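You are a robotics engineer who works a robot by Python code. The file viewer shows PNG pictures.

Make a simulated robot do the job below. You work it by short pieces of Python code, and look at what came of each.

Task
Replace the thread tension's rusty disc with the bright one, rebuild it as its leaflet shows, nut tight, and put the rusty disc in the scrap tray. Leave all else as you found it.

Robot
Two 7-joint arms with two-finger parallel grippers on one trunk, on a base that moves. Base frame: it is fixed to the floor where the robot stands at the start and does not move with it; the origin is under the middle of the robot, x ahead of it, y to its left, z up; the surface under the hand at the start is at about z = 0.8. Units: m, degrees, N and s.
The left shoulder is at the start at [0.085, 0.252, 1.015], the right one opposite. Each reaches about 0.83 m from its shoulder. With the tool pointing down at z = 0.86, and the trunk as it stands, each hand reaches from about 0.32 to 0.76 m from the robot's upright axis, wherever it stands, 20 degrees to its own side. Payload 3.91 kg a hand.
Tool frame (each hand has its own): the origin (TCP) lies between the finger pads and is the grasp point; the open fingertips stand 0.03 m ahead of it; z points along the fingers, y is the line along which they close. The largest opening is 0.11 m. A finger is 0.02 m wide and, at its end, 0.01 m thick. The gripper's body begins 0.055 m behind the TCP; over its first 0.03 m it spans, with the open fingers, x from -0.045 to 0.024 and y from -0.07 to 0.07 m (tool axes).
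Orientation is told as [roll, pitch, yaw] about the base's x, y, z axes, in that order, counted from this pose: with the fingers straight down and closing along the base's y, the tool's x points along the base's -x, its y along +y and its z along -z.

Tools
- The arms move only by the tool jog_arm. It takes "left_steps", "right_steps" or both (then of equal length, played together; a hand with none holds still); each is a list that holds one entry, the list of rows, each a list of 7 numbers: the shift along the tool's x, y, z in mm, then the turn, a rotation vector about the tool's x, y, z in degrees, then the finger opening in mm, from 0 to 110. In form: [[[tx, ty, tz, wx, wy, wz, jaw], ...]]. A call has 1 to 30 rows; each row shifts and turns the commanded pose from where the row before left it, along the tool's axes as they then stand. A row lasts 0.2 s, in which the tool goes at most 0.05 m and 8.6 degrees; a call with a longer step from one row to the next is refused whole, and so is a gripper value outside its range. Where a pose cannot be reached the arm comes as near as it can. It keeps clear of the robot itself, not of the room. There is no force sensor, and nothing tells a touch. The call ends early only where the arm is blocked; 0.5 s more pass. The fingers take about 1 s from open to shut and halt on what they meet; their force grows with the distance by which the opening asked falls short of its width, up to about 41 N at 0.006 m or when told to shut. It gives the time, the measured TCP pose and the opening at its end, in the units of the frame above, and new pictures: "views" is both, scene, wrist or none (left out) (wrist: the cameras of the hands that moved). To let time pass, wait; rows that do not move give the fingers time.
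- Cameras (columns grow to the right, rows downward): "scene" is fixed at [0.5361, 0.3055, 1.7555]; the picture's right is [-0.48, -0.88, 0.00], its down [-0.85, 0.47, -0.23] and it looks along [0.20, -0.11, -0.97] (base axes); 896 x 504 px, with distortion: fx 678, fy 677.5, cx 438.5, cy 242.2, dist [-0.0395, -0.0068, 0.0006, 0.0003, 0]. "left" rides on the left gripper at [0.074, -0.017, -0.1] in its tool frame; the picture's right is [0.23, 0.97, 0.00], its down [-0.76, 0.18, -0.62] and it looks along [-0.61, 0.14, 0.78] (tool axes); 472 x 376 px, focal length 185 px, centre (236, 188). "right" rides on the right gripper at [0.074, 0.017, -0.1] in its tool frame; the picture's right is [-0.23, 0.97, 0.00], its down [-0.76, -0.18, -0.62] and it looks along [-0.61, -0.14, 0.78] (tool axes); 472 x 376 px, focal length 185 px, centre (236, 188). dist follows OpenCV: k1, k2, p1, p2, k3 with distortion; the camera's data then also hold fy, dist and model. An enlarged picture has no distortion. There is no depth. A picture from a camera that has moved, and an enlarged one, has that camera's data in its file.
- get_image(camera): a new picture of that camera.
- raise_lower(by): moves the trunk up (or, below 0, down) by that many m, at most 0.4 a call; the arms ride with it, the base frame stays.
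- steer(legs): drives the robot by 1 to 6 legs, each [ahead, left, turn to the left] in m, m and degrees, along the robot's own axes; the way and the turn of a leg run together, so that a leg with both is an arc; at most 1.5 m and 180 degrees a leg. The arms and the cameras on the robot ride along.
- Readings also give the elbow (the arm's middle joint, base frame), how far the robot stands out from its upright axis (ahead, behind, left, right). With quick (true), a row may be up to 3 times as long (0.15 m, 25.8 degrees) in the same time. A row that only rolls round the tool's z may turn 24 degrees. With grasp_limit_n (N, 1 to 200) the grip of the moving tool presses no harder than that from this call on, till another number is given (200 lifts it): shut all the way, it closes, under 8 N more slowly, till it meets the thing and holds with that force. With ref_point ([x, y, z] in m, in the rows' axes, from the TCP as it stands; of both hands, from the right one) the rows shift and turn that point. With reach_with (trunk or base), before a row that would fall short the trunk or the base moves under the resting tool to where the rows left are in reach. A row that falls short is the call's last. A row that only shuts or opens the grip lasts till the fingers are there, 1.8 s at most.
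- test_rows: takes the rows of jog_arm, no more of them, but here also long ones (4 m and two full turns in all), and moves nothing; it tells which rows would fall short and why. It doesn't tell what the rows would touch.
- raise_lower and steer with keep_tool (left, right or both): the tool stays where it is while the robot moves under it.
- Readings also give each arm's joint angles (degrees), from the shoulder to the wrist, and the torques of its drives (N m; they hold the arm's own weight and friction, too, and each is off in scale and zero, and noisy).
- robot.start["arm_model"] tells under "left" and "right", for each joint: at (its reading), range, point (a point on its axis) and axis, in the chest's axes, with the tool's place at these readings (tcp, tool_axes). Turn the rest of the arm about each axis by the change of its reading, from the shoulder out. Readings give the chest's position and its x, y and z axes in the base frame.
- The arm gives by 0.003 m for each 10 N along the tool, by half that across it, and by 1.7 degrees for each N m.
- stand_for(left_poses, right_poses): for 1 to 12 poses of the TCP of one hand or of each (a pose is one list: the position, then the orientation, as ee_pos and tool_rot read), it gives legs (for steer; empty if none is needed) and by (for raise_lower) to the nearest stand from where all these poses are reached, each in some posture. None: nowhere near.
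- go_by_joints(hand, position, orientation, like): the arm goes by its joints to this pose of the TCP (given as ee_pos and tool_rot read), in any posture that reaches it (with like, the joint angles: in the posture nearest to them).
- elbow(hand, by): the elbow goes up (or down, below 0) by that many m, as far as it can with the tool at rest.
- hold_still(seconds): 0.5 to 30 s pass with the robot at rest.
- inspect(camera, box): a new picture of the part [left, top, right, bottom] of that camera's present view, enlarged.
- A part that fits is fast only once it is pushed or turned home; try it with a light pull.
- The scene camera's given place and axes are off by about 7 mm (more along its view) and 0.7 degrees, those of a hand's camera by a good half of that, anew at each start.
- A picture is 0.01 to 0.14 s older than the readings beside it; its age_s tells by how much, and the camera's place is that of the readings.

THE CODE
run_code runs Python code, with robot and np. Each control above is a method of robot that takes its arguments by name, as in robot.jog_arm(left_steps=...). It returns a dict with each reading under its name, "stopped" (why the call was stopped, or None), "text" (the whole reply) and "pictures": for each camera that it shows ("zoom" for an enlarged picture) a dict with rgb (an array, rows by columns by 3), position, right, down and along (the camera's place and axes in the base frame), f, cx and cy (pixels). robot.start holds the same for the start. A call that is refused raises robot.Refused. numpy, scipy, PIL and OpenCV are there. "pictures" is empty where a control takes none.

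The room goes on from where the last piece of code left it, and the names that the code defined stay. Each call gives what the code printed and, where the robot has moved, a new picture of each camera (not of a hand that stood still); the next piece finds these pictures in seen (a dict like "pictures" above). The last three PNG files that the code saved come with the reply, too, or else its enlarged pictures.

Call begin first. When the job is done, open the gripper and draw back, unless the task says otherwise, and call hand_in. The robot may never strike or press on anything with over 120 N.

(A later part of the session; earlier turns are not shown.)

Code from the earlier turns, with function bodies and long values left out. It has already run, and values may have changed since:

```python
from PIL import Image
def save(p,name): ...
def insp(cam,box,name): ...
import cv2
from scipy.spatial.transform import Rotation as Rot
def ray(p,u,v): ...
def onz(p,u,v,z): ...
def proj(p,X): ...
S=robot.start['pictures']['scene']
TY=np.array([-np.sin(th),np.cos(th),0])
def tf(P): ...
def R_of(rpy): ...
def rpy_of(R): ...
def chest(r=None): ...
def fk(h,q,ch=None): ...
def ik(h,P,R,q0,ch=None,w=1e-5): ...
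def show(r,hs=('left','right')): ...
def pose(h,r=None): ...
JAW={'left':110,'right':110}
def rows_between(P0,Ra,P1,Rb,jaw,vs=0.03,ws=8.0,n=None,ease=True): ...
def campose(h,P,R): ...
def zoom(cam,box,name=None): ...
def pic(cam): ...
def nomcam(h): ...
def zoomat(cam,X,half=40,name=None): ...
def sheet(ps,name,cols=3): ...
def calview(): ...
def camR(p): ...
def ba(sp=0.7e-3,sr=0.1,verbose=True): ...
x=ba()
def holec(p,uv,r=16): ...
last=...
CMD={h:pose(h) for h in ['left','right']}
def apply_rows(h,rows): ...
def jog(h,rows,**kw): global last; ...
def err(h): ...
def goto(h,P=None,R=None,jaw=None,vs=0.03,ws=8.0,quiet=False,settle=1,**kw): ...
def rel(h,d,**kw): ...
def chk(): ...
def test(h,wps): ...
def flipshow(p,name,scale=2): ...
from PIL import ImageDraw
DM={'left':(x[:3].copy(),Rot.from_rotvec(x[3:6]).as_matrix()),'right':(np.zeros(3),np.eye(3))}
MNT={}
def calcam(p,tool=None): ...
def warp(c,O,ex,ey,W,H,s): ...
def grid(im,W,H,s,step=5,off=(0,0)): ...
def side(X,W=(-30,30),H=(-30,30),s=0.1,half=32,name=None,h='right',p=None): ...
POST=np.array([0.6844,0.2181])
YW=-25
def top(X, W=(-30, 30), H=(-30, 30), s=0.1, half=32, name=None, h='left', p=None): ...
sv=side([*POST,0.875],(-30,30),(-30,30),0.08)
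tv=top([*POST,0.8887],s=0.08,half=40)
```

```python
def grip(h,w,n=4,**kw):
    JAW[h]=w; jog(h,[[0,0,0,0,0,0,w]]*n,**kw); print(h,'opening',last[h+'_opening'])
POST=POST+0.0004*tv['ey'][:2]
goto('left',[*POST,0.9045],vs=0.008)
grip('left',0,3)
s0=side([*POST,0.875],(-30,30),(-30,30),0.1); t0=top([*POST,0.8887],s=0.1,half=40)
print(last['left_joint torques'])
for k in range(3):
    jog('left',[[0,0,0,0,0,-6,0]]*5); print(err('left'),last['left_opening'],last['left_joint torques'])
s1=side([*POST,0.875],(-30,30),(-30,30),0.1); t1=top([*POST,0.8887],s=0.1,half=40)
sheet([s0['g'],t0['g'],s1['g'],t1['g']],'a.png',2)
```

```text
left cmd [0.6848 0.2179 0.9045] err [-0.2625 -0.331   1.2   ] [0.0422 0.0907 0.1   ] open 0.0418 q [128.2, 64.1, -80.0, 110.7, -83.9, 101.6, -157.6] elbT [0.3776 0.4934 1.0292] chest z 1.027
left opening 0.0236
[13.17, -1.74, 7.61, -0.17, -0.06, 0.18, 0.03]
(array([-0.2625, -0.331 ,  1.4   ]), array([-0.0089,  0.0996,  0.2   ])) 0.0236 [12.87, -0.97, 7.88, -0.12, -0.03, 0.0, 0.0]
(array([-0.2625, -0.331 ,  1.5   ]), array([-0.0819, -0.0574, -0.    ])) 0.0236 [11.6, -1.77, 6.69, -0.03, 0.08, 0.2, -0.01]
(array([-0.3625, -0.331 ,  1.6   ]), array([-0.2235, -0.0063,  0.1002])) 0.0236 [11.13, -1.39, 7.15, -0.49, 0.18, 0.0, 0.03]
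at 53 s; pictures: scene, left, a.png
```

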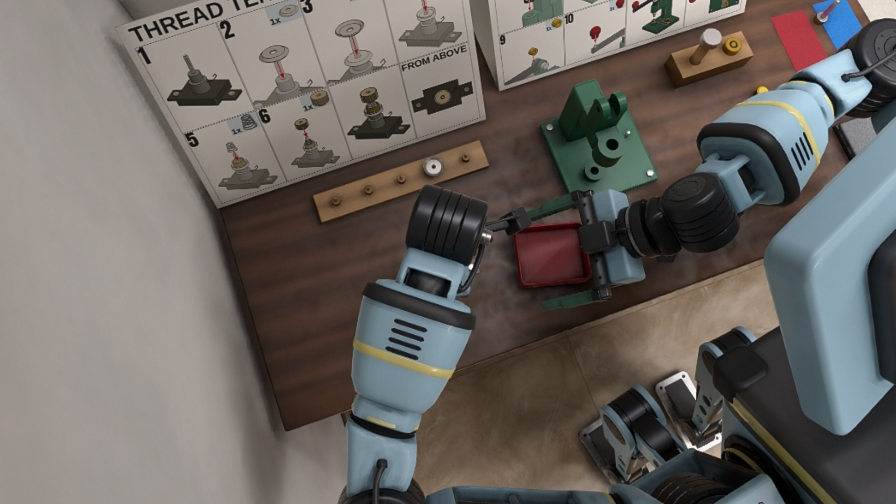

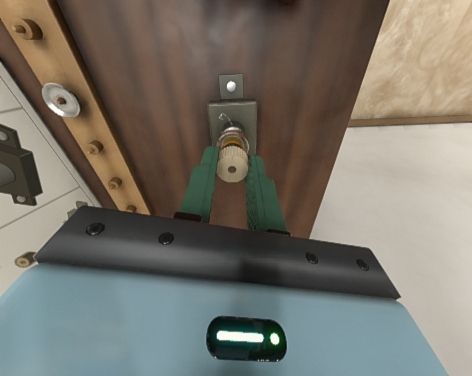

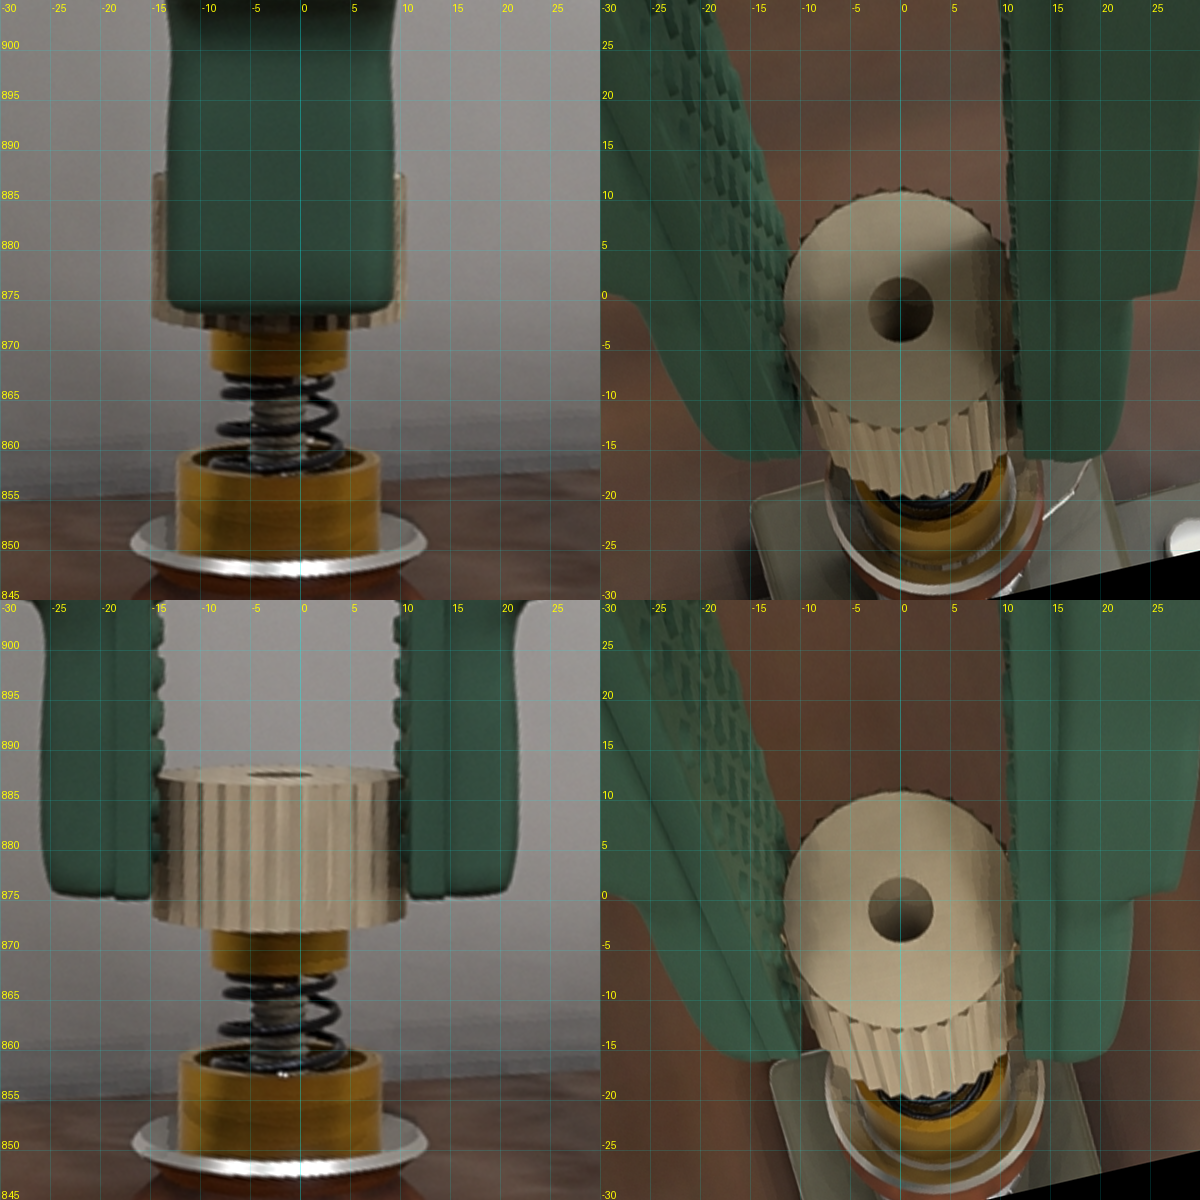

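```python
TURN=90
jog('left',[[0,0,-0.35,0,0,0,0]])
for k in range(3):
    jog('left',[[0,0,-0.05,0,0,-15,0]]*5); TURN+=75; print(err('left'),last['left_opening'],last['left_joint torques'],last['left_joint angles'][6])
grip('left',42,3)
s1=side([*POST,0.875],(-30,30),(-30,30),0.1); t1=top([*POST,0.8897],s=0.1,half=40)
sheet([s1['g'],t1['g']],'a.png',2)
```

```text
(array([-0.4625, -0.431 ,  1.1   ]), array([ 0.0126, -0.1409,  0.2001])) 0.0236 [12.61, -0.93, 7.87, -0.55, 0.1, 0.02, -0.03] 7.4
(array([-0.0625,  0.569 ,  1.25  ]), array([0.0818, 0.0576, 0.3   ])) 0.0236 [12.85, -2.19, 7.62, -0.64, 0.07, 0.29, 0.02] 82.5
(array([0.0375, 0.669 , 1.2   ]), array([-0.0344,  0.0939,  0.3   ])) 0.0236 [13.09, -2.17, 7.85, -1.01, 0.14, 0.34, -0.05] 157.2
left opening 0.0425
at 59 s; pictures: scene, left, a.png
```

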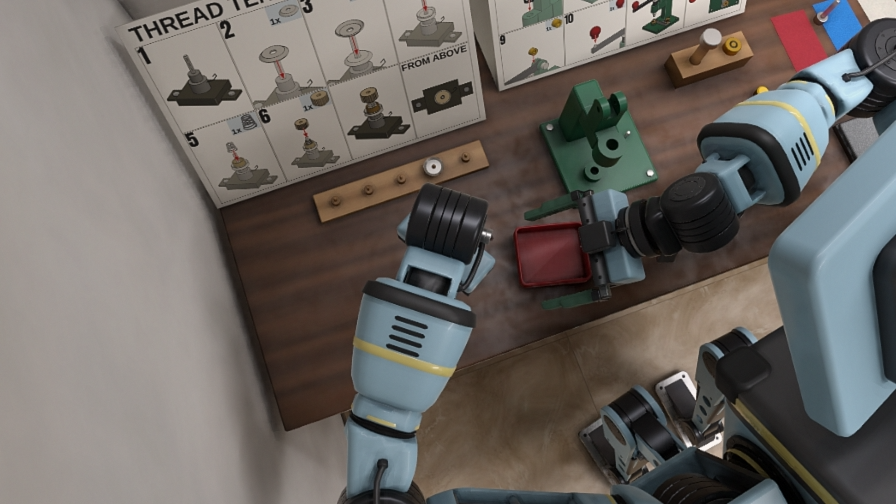

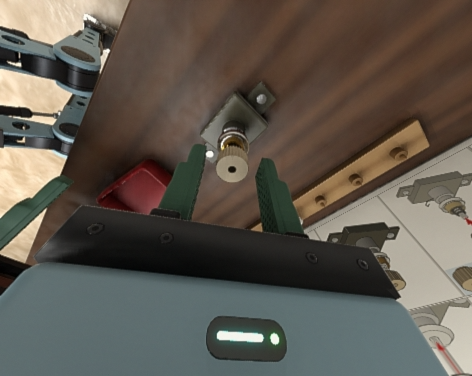

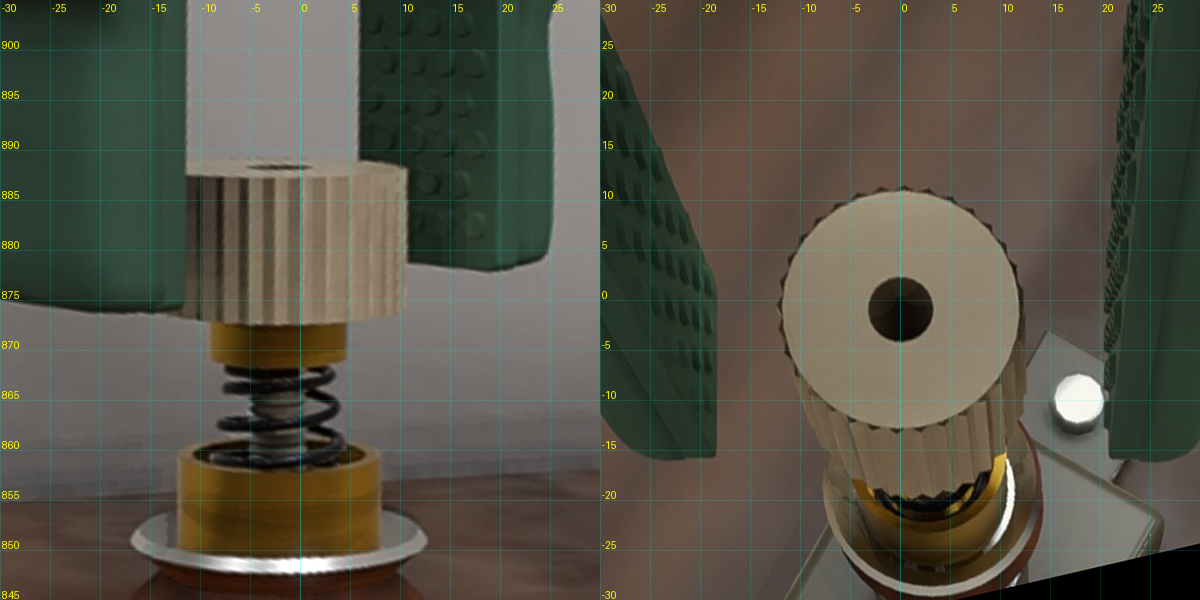

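```python
def nuth(sv,xc=-2):
    im=sv['im'].astype(float); s=sv['s']; c0=int((xc-3-sv['W'][0])/s); c1=int((xc+3-sv['W'][0])/s)
    col=im[:,c0:c1].mean(1); z=sv['X'][2]*1000+sv['H'][1]-np.arange(len(col))*s
    sat=(col[:,0]-col[:,2])/(col[:,0]+1)
    i=np.where((sat>0.6))[0][0]              # knurl -> collar edge
    m=(z>845)&(z<852); g=col[:,2]*m; j=np.where(g>0.6*g.max())[0]
    return round(z[i],2),round(z[j].mean(),2),round(z[i]-z[j].mean(),2)
print(nuth(s0),nuth(sv),nuth(s1))
def back(deg,jaw):
    n=int(np.ceil(abs(deg)/22)); jog('left',[[0,0,0,0,0,deg/n,jaw]]*n+[[0,0,0,0,0,0,jaw]])
def unscrew_stroke():
    global TURN
    back(315,42); JAW['left']=0
    jog('left',[[0,0,0,0,0,0,0]]*3+[[0,0,-0.875/21,0,0,-15,0]]*21); TURN+=315
    a=side([*POST,0.875]); e0=err('left')[0]
    jog('left',[[0,0,-1.5,0,0,0,0],[0,0,0,0,0,0,0]]); b=side([*POST,0.875]); e1=err('left')[0]
    print(TURN,nuth(a),nuth(b),e0,e1,last['left_opening'])
    if nuth(b)[2]-nuth(a)[2]>0.6: return True,b
    jog('left',[[0,0,1.5,0,0,0,0],[0,0,0,0,0,0,0]]); JAW['left']=42; jog('left',[[0,0,0,0,0,0,42]]*2)
    return False,b
ims=[]
for k in range(3):
    free,b=unscrew_stroke(); ims.append(b['g'])
    if free: break
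sheet(ims,'a.png')
```

```text
(np.float64(871.9), np.float64(848.15), np.float64(23.75)) (np.float64(871.56), np.float64(848.16), np.float64(23.4)) (np.float64(872.4), np.float64(848.45), np.float64(23.95))
630 (np.float64(873.3), np.float64(848.45), np.float64(24.85)) (np.float64(873.5), np.float64(848.75), np.float64(24.75)) [-0.0625 -0.331   1.125 ] [-0.1625 -0.331  -0.375 ] 0.0239
945 (np.float64(874.2), np.float64(848.45), np.float64(25.75)) (np.float64(874.2), np.float64(848.5), np.float64(25.7)) [-0.5625 -1.431   0.15  ] [-0.4625 -1.431  -1.35  ] 0.0242
1260 (np.float64(874.9), np.float64(848.25), np.float64(26.65)) (np.float64(875.1), np.float64(848.45), np.float64(26.65)) [-0.8625  0.369  -1.225 ] [-0.8625  0.369  -2.725 ] 0.0242
at 91 s; pictures: scene, a.png
```

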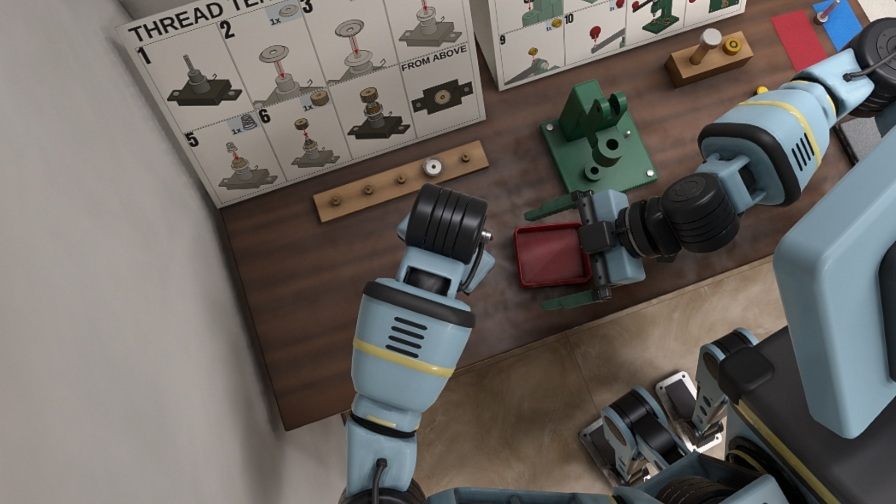

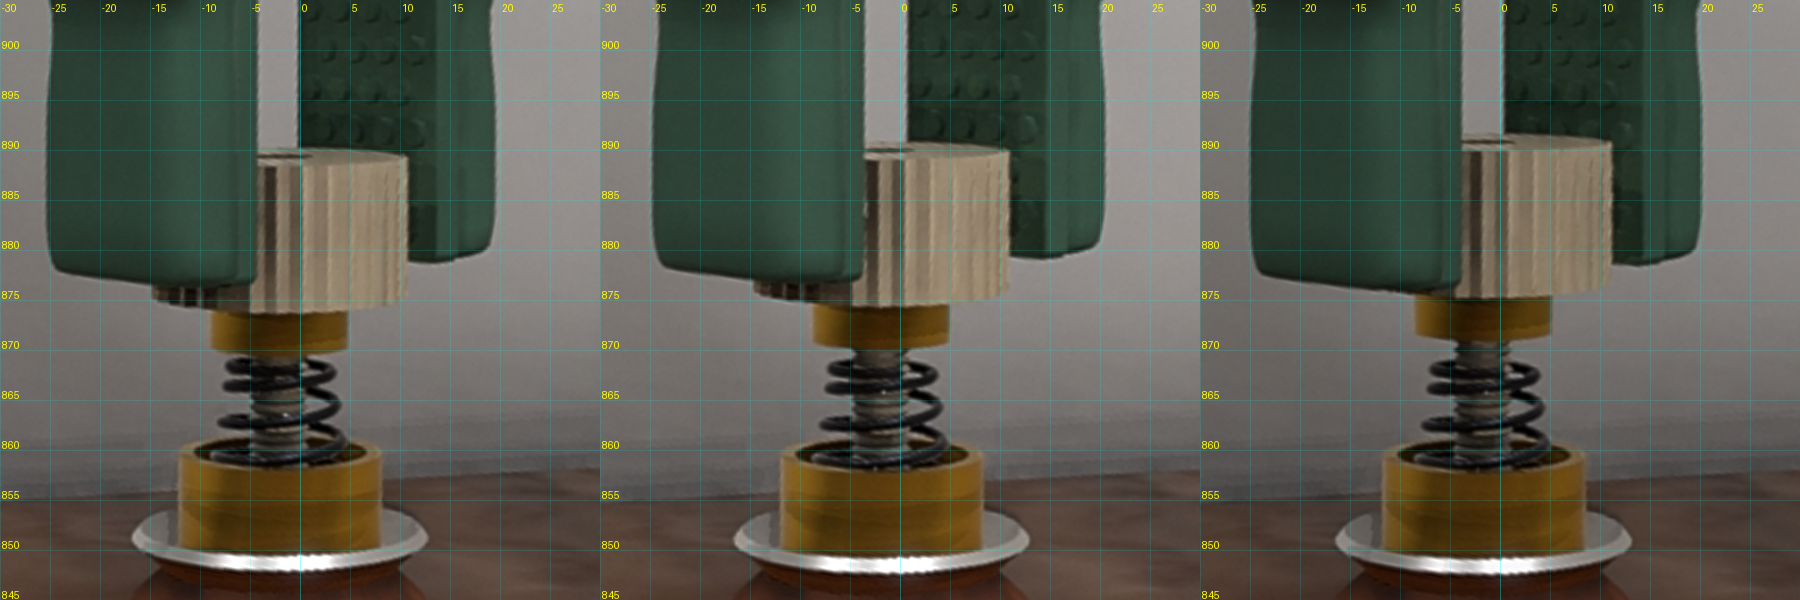

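```python
ims=[]
for k in range(3):
    free,b=unscrew_stroke(); ims.append(b['g'])
    if free: break
print(free); sheet(ims,'a.png')
```

```text
1575 (np.float64(875.5), np.float64(848.2), np.float64(27.3)) (np.float64(876.5), np.float64(848.6), np.float64(27.9)) [-0.7625  1.069  -2.4   ] [-1.5625 -0.931  -2.8   ] 0.0234
1890 (np.float64(875.5), np.float64(848.4), np.float64(27.1)) (np.float64(876.1), np.float64(848.6), np.float64(27.5)) [-0.9625 -0.031  -1.875 ] [-0.7625 -0.031  -2.975 ] 0.0238
2205 (np.float64(875.9), np.float64(848.6), np.float64(27.3)) (np.float64(876.9), np.float64(848.55), np.float64(28.35)) [-1.5625 -0.231  -4.95  ] [ 0.6375  1.869  -5.25  ] 0.0239
True
at 122 s; pictures: scene, left, a.png
```

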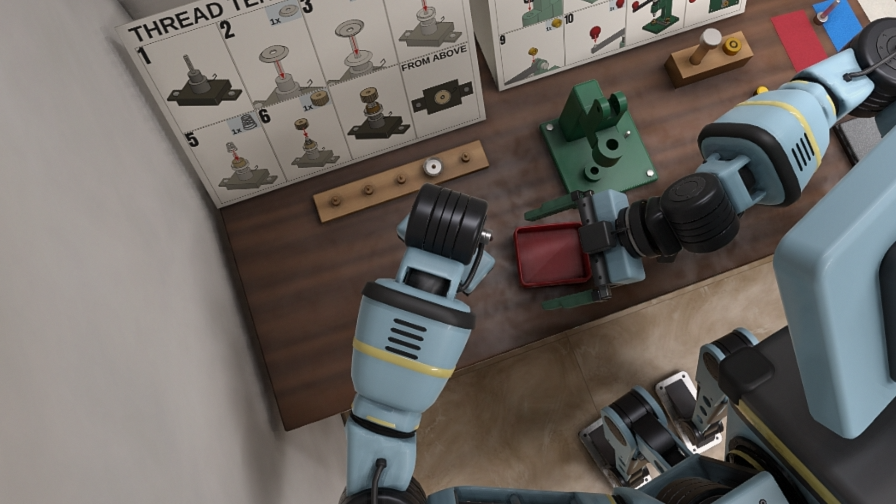

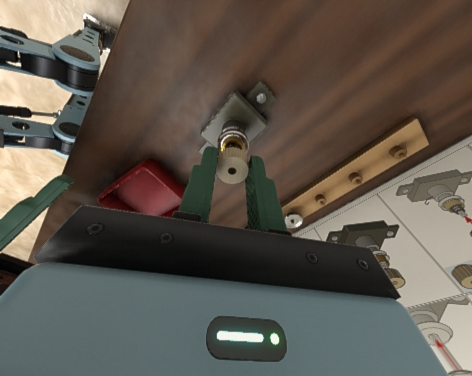

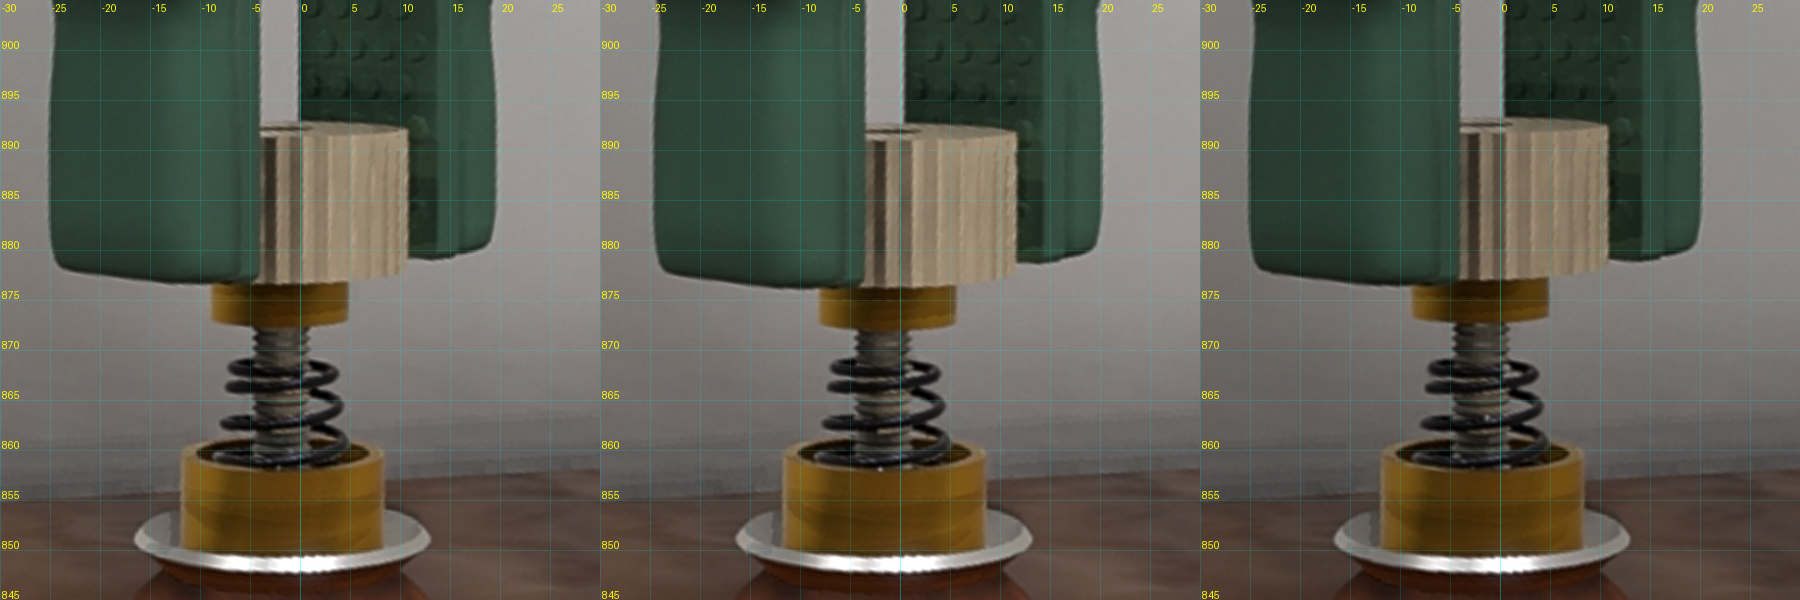

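```python
def sync(h,k=1.0,rot=False):
    p,r=pose(h); P,R=CMD[h]
    CMD[h]=(P+k*(p-P), r if rot else R)
sync('left')
rel('left',(0,0,16),vs=0.003)
b=side([*POST,0.875],s=0.08); Image.fromarray(b['g']).save('a.png')
```

```text
left cmd [0.6854 0.2198 0.9231] err [-0.3 -0.8  1.9] [-0.1282  0.0598 -0.0001] open 0.0239 q [128.2, 63.6, -78.6, 109.7, -83.2, 103.2, 157.0] elbT [0.3832 0.4912 1.0396] chest z 1.0351
at 124 s; pictures: scene, left, a.png
```

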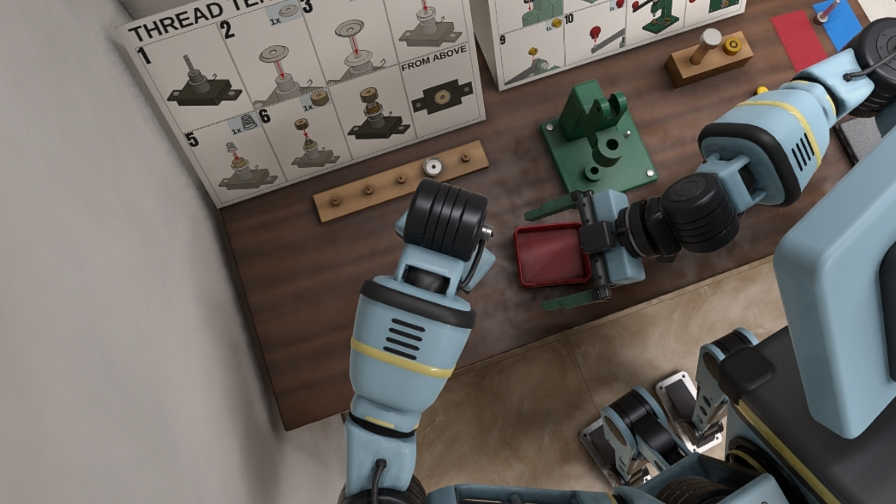

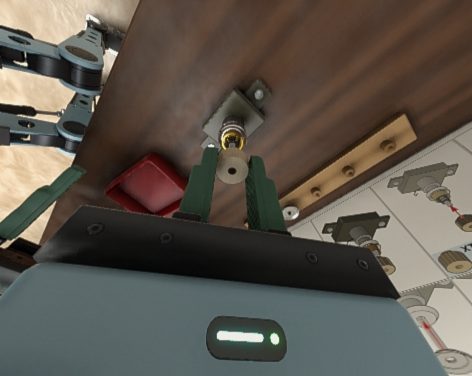

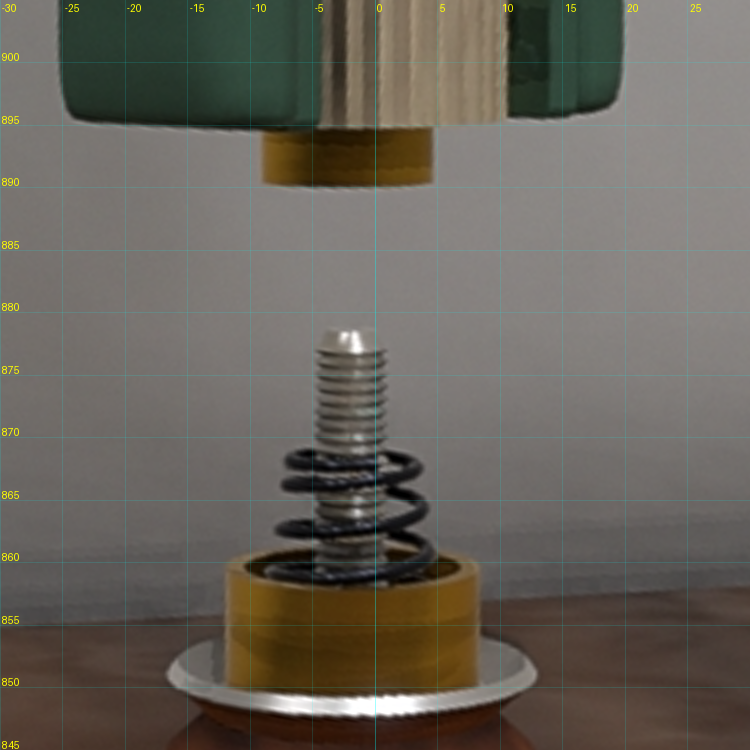

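```python
o,d=ray(S,117,28); t=(0.611-o@TY)/(d@TY); print('leaflet top',tf(o+t*d))
rel('left',(0,0,15),quiet=True); back(300,0)
PEG0=np.array([[0.853,0.302],[0.8457,0.254],[0.837,0.204],[0.831,0.154],[0.822,0.1066]])
print(test('left',[([0.80,0.27,0.92],R_of([0,0,-10])),([0.853,0.302,0.86],R_of([0,0,-10]))]))
goto('left',[0.77,0.25,0.93],R_of([0,0,-10]))
PV=[]
PV.append(zoomat('left',[*PEG0[1],0.825],75))
goto('left',[0.82,0.26,0.93],R_of([0,0,-10]))
PV.append(zoomat('left',[*PEG0[1],0.825],75))
sheet(PV,'a.png',2)
```

```text
leaflet top [0.9823 0.611  1.066 ]
left hand would fall short: row 3 (row 3: joint 7 at its end (1 is at the shoulder); short by 0.022 m and 0.0 degrees; another posture of the arm reaches the last pose; with reach_with the robot looks for a place from which the rows are in reach)
left cmd [0.77 0.25 0.93] err [ 0.2 -0.8  3.6] [-0.0815  0.1156  0.4001] open 0.0239 q [126.7, 53.6, -73.8, 86.5, -89.9, 107.6, -156.5] elbT [0.434  0.4674 1.0306] chest z 1.0256
left cmd [0.82 0.26 0.93] err [ 1.5 -1.9  3.1] [-0.0815  0.1156  0.4001] open 0.0239 q [127.9, 45.8, -74.8, 70.2, -93.9, 106.9, -165.5] elbT [0.4689 0.441  1.034 ] chest z 1.0256
at 130 s; pictures: scene, left, a.png
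```

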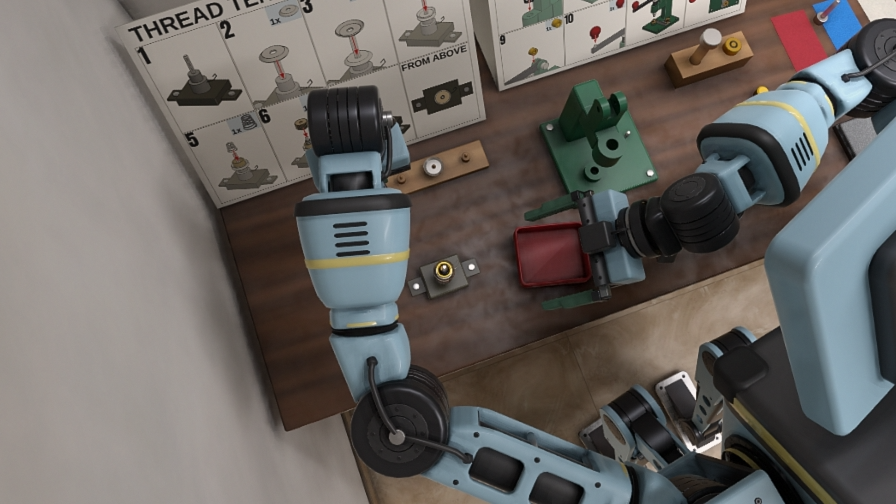

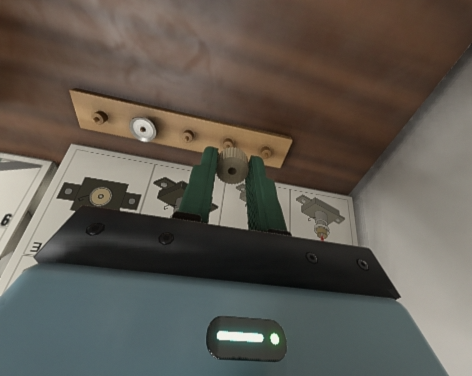

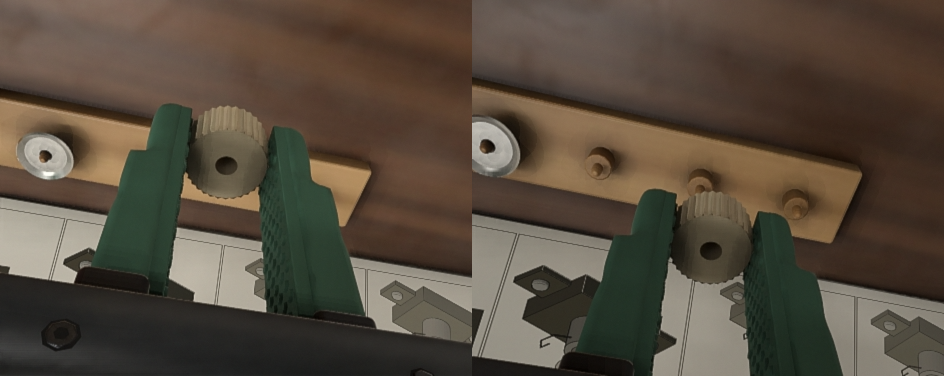

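```python
_goto=goto
def goto(h,P=None,R=None,k=0.6,**kw):
    if k:
        sync(h,k)
        e=err(h)[1]
        if np.abs(e).max()>0.25: CMD[h]=(CMD[h][0],Rot.from_rotvec(0.7*e,degrees=True).as_matrix()@CMD[h][1])
    return _goto(h,P,R,**kw)
def rel(h,d,**kw): return goto(h,CMD[h][0]+np.array(d)/1000,k=0,**kw)
goto('left',[0.85,0.255,0.92],R_of([0,0,5])); sync('left',.5)
a=side([*PEG0[2],0.825],(-80,80),(-25,25),0.15,half=40)
t=top([*PEG0[1],0.828],(-70,70),(-25,25),0.13,half=75)
sheet([a['g'],t['g']],'a.png',1); print(a['ex'],t['ex'],t['ey'])
```

```text
left cmd [0.85  0.255 0.92 ] err [-0.5 -0.3  0.9] [0.0908 0.1084 0.0999] open 0.0239 q [127.6, 40.3, -75.6, 60.4, -96.3, 105.1, -155.5] elbT [0.4957 0.4172 1.0333] chest z 1.0256
[ 0.6479 -0.7617  0.    ] [ 0.0872 -0.9962  0.    ] [ 0.9962  0.0872 -0.    ]
at 131 s; pictures: scene, left, a.png
```

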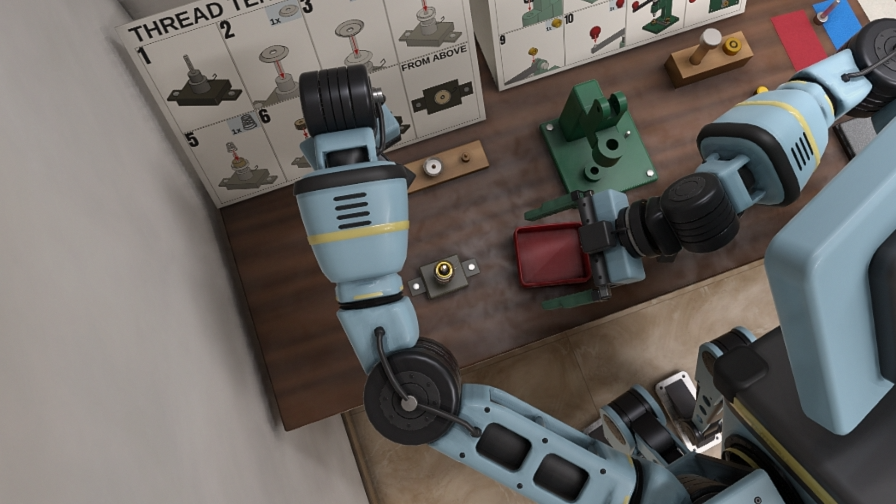

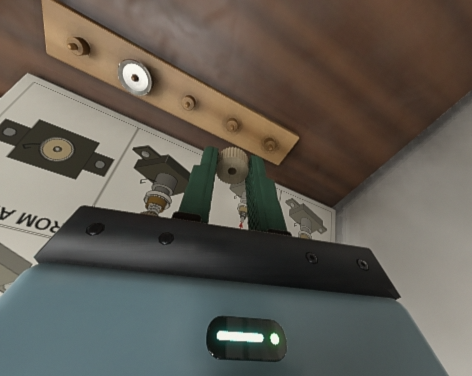

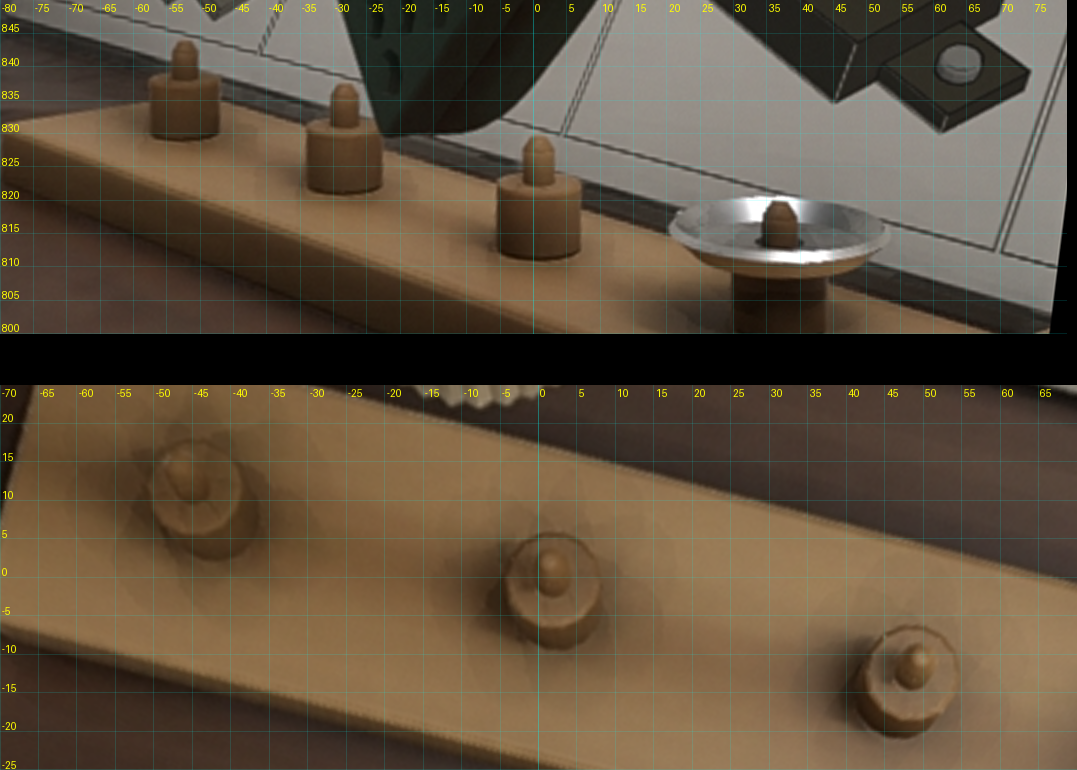

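```python
def tv2w(t,a,b,z):
    X=t['X']+(a*t['ex']+b*t['ey'])/1000; o=t['c']['position']; d=X-o; return o+d*(z-o[2])/d[2]
pp=np.array([tv2w(t,a,b,0.8233)[:2] for a,b in [(-44.5,11.7),(1.9,-0.6),(48.4,-12.8)]]); print(pp,np.linalg.norm(np.diff(pp,axis=0),axis=1))
dv=(pp[2]-pp[0])/2; PEG=np.array([pp.mean(0)+dv*(i-1) for i in range(5)]); print(PEG)
goto('left',[*PEG[0],0.876],R_of([0,0,5]))
a=side([*PEG[0],0.835],(-30,30),(-25,25),0.1); t=top([*PEG[0],0.8233],(-30,30),(-25,25),0.1,half=40)
sheet([a['g'],t['g']],'a.png',2)
```

```text
[[0.8554 0.3009]
 [0.847  0.2525]
 [0.8387 0.2039]] [0.0492 0.0493]
[[0.8553 0.301 ]
 [0.847  0.2525]
 [0.8386 0.204 ]
 [0.8303 0.1555]
 [0.8219 0.107 ]]
left cmd [0.8553 0.301  0.876 ] err [-0.2489  0.6365 -1.9   ] [ 0.0996  0.0087 -0.    ] open 0.0239 q [123.6, 42.9, -76.5, 56.2, -98.0, 99.9, -162.6] elbT [0.4858 0.4279 1.0152] chest z 1.0256
at 132 s; pictures: scene, left, a.png
```

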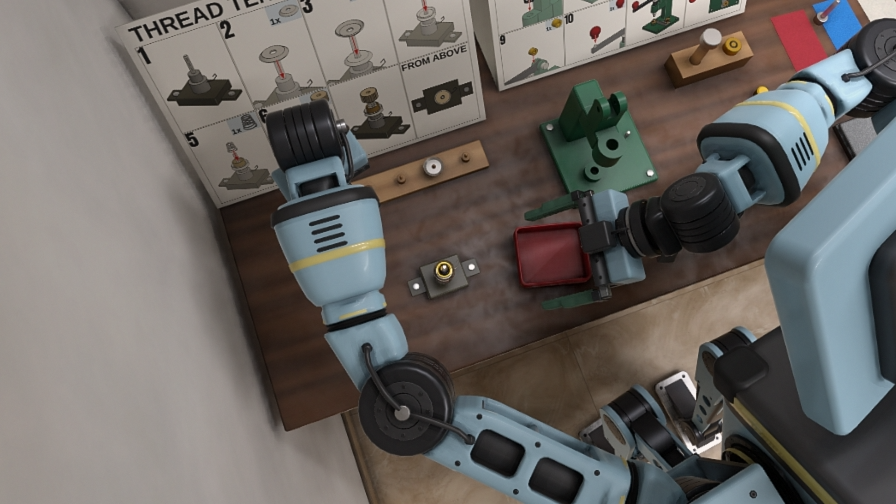

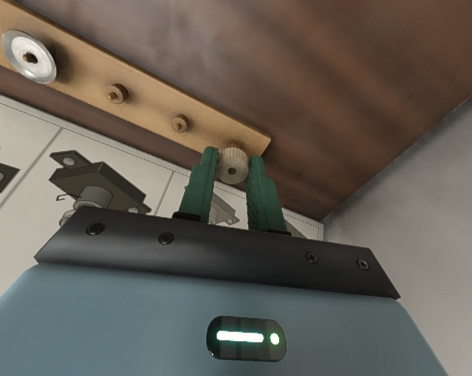

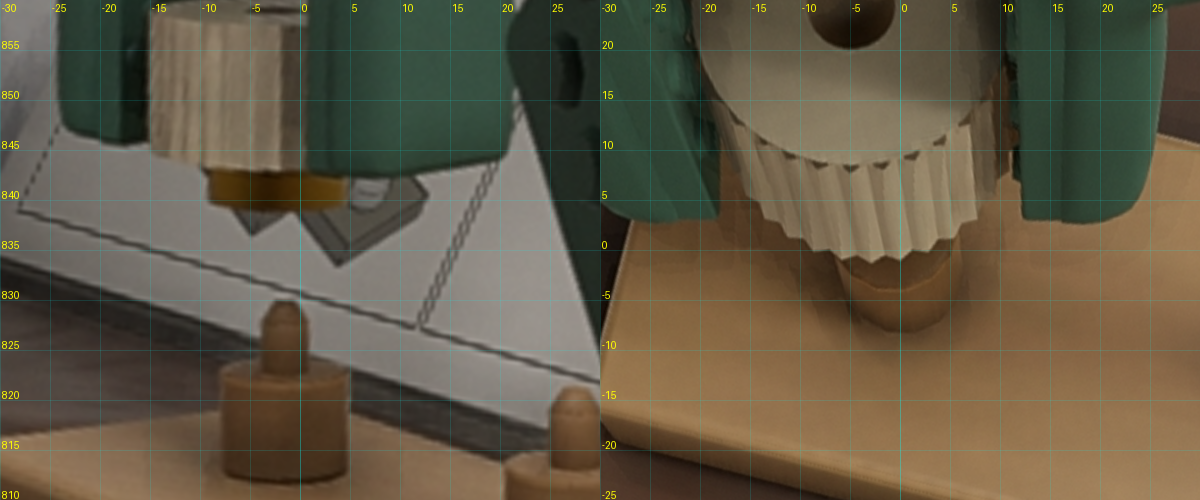

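```python
rel('left',(0.9,0,-8),vs=0.004)
a=side([*PEG[0],0.835],(-30,30),(-25,25),0.1)
rel('left',(0,0,-8),vs=0.003)
b=side([*PEG[0],0.835],(-30,30),(-25,25),0.1)
sheet([a['g'],b['g']],'a.png',2)
```

```text
left cmd [0.8562 0.301  0.868 ] err [-1.5489  0.1365 -1.2   ] [ 0.0996  0.0087 -0.    ] open 0.0239 q [122.9, 42.9, -76.5, 56.1, -98.1, 99.1, -162.8] elbT [0.4828 0.4304 1.0108] chest z 1.0256
left cmd [0.8562 0.301  0.86  ] err [-0.2489  0.1365 -1.7   ] [ 0.0909  0.1083 -0.0001] open 0.0239 q [122.1, 42.8, -76.6, 56.0, -98.2, 98.3, -162.8] elbT [0.4861 0.4284 1.0066] chest z 1.0256
at 134 s; pictures: scene, left, a.png
```

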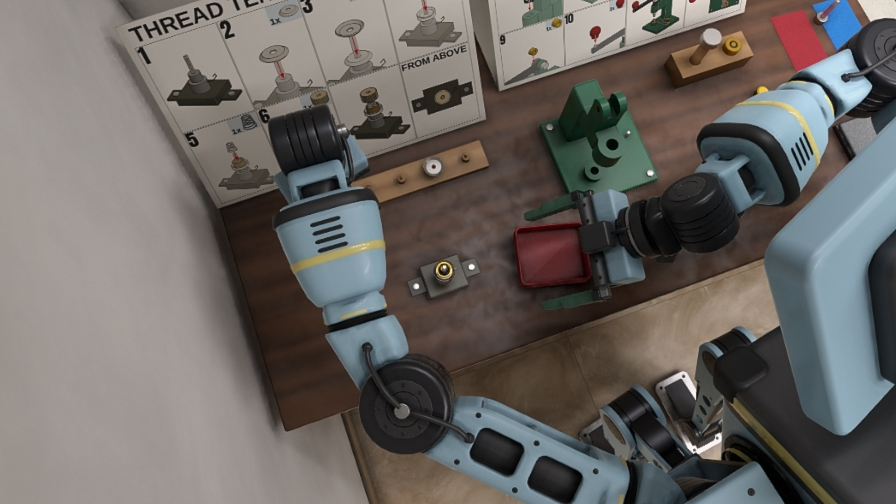

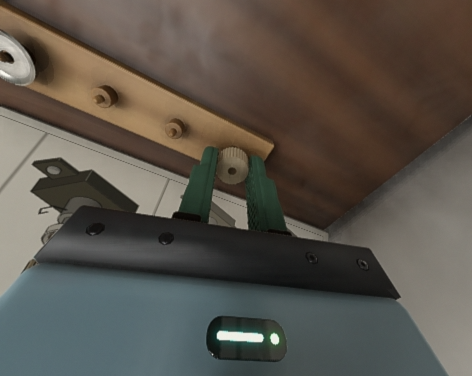

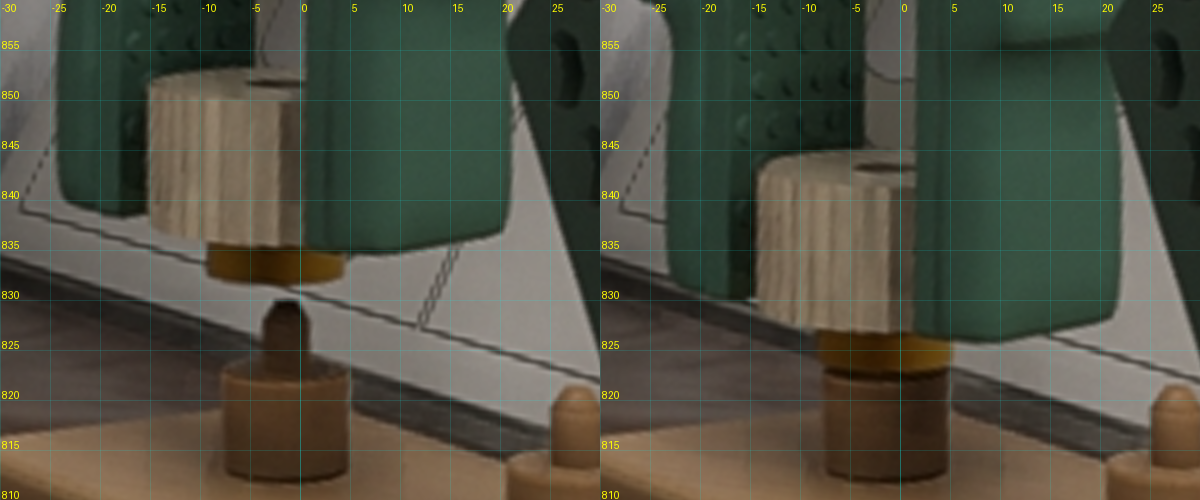

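```python
rel('left',(0,0,-0.7),quiet=True); NUTPOSE=CMD['left']
grip('left',40,3)
rel('left',(0,0,30),vs=0.01,quiet=True)
b=side([*PEG[0],0.835],(-30,30),(-25,25),0.1)
rel('left',(0,0,40),quiet=True)
goto('left',[*POST,0.93],R_of([0,0,YW]),jaw=28)
goto('left',[*POST,0.903],vs=0.01)
a=side([*POST,0.865],(-30,30),(-25,25),0.1); t=top([*POST,0.8792],(-30,30),(-25,25),0.1,half=40)
sheet([b['g'],a['g'],t['g']],'a.png',3)
```

```text
left opening 0.0401
left cmd [0.6848 0.2179 0.93  ] err [-3.1625  1.769  -1.6   ] [ 0.2287 -0.2184 -0.4997] open 0.0284 q [123.4, 63.0, -70.2, 110.2, -84.3, 107.6, -157.5] elbT [0.3828 0.4903 1.0235] chest z 1.0292
left cmd [0.6848 0.2179 0.903 ] err [-0.1625  0.669  -2.    ] [ 0.0212  0.0677 -0.1501] open 0.0284 q [121.1, 63.4, -72.8, 110.8, -86.7, 103.8, -157.9] elbT [0.3786 0.4917 1.0163] chest z 1.0317
at 140 s; pictures: scene, left, a.png
```

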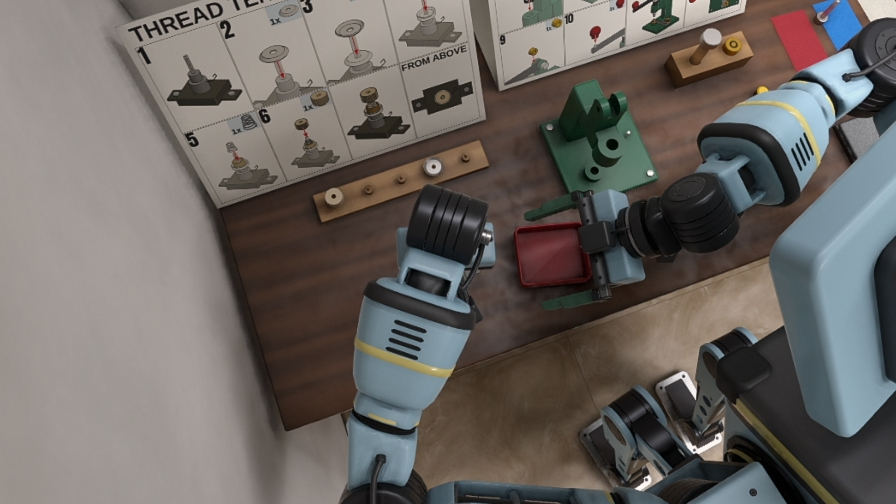

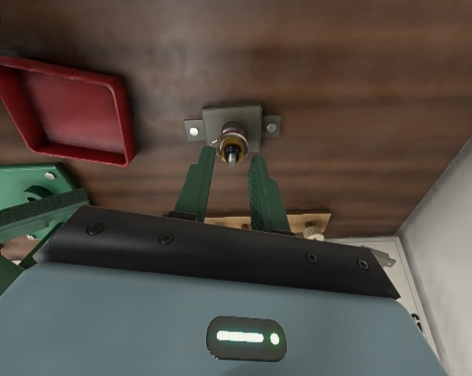

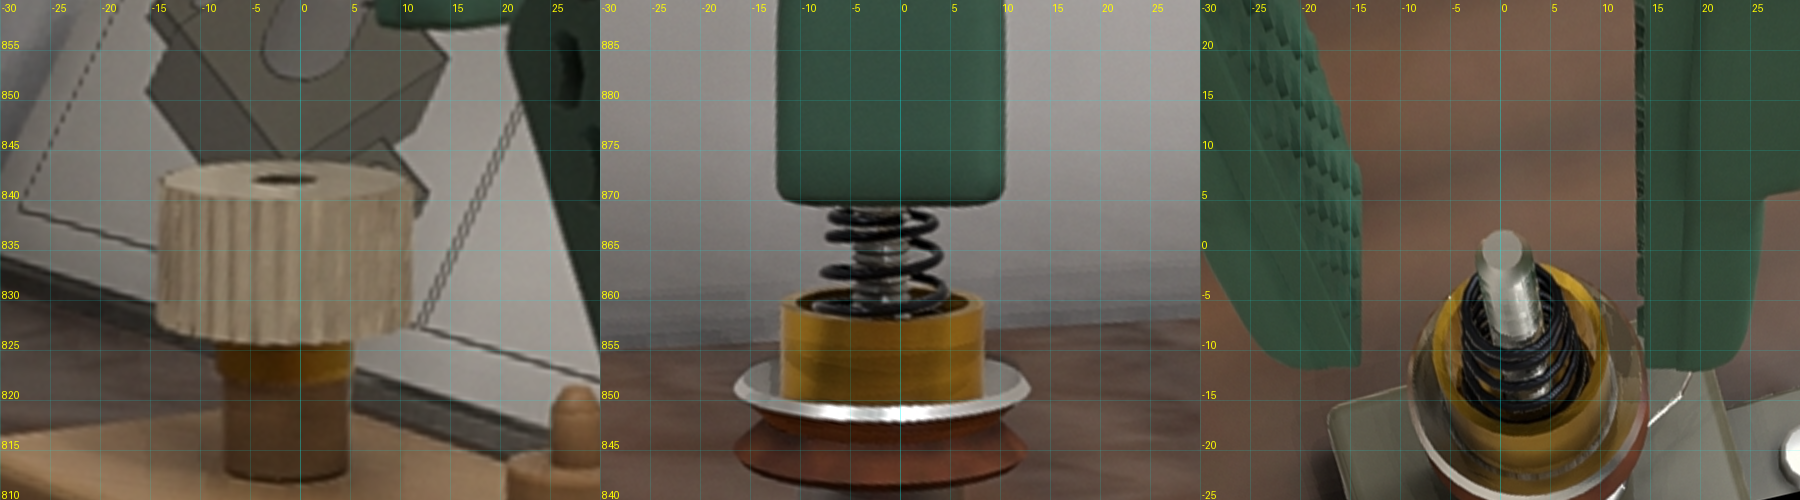

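```python
FW=np.array([np.cos(np.radians(YW)),np.sin(np.radians(YW)),0]); RT=np.array([FW[1],-FW[0],0])
rel('left',-0.7*FW+[0,0,-10],vs=0.004)
a=side([*POST,0.865],(-30,30),(-25,25),0.1)
grip('left',0,3,grasp_limit_n=10)
b=side([*POST,0.865],(-30,30),(-25,25),0.1); t=top([*POST,0.8792],(-30,30),(-25,25),0.1,half=40)
sheet([a['g'],b['g'],t['g']],'a.png',3)
```

```text
left cmd [0.6841 0.2182 0.893 ] err [0.4719 0.2732 0.1   ] [ 0.0212  0.0677 -0.1501] open 0.0284 q [120.0, 63.8, -73.0, 111.4, -87.5, 102.7, -157.9] elbT [0.3813 0.4923 1.0127] chest z 1.0317
left opening 0.0113
at 143 s; pictures: scene, left, a.png
```

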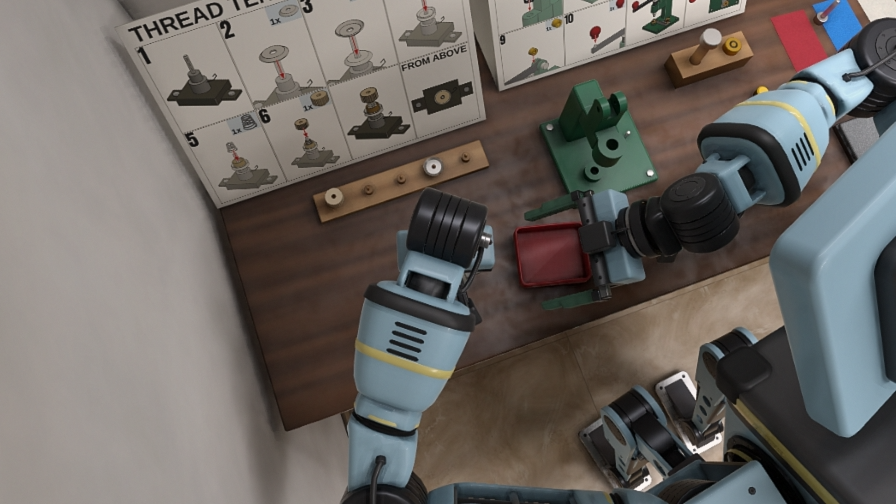

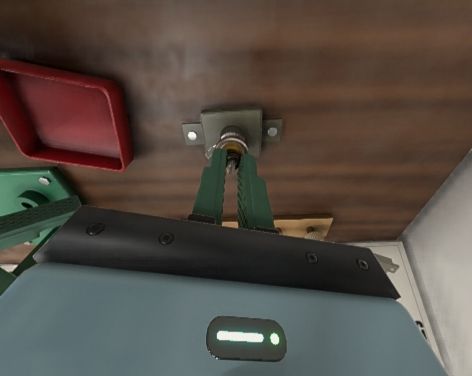

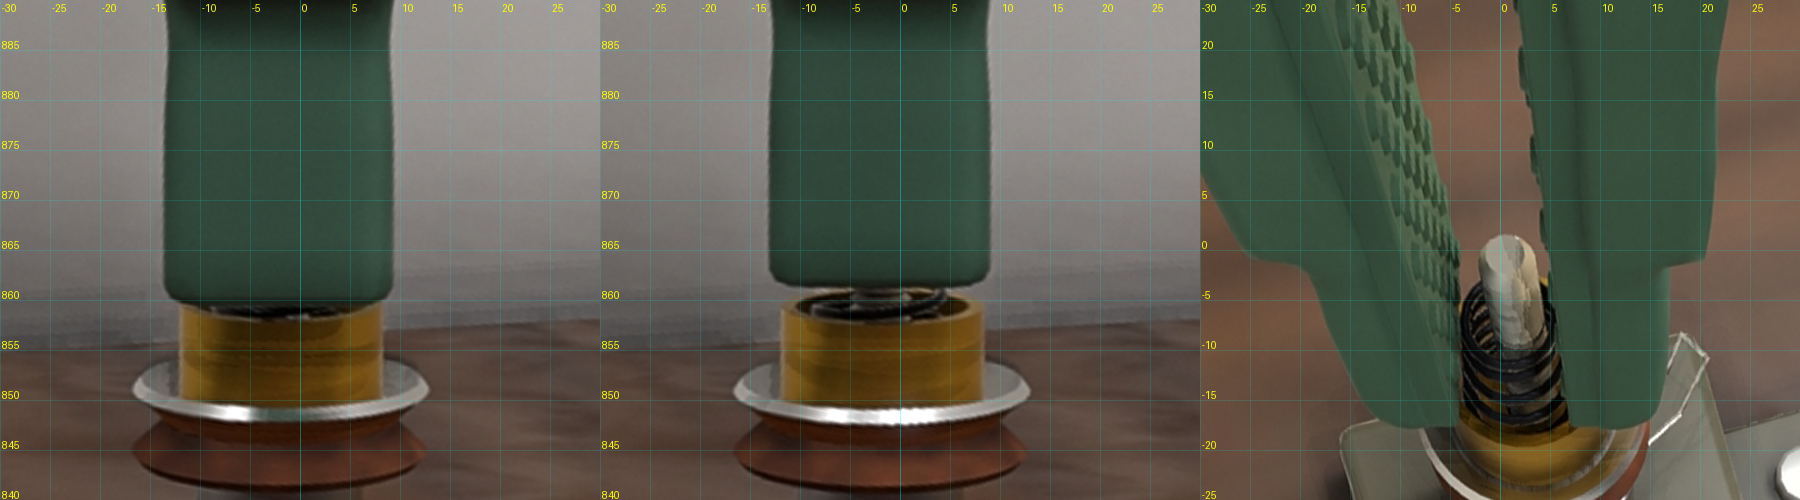

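```python
rel('left',(0,0,12),vs=0.003)
a=side([*POST,0.87],(-30,30),(-30,30),0.1)
rel('left',(0,0,22),vs=0.003)
b=side([*POST,0.88],(-30,30),(-30,30),0.1); t=top([*POST,0.8792],(-30,30),(-30,30),0.1,half=40)
sheet([a['g'],b['g'],t['g']],'a.png',3)
```

```text
left cmd [0.6841 0.2182 0.905 ] err [ 0.3719 -0.8268  0.6   ] [-0.0217 -0.0226 -0.1501] open 0.0113 q [121.1, 63.3, -72.2, 110.8, -86.5, 104.3, -157.8] elbT [0.3796 0.4918 1.0179] chest z 1.0317
left cmd [0.6841 0.2182 0.927 ] err [ 0.9719  0.8732 -0.8   ] [-0.0217 -0.0226 -0.1501] open 0.0113 q [123.1, 62.5, -70.8, 109.6, -84.8, 107.0, -157.8] elbT [0.3864 0.491  1.0261] chest z 1.0317
at 146 s; pictures: scene, left, a.png
```

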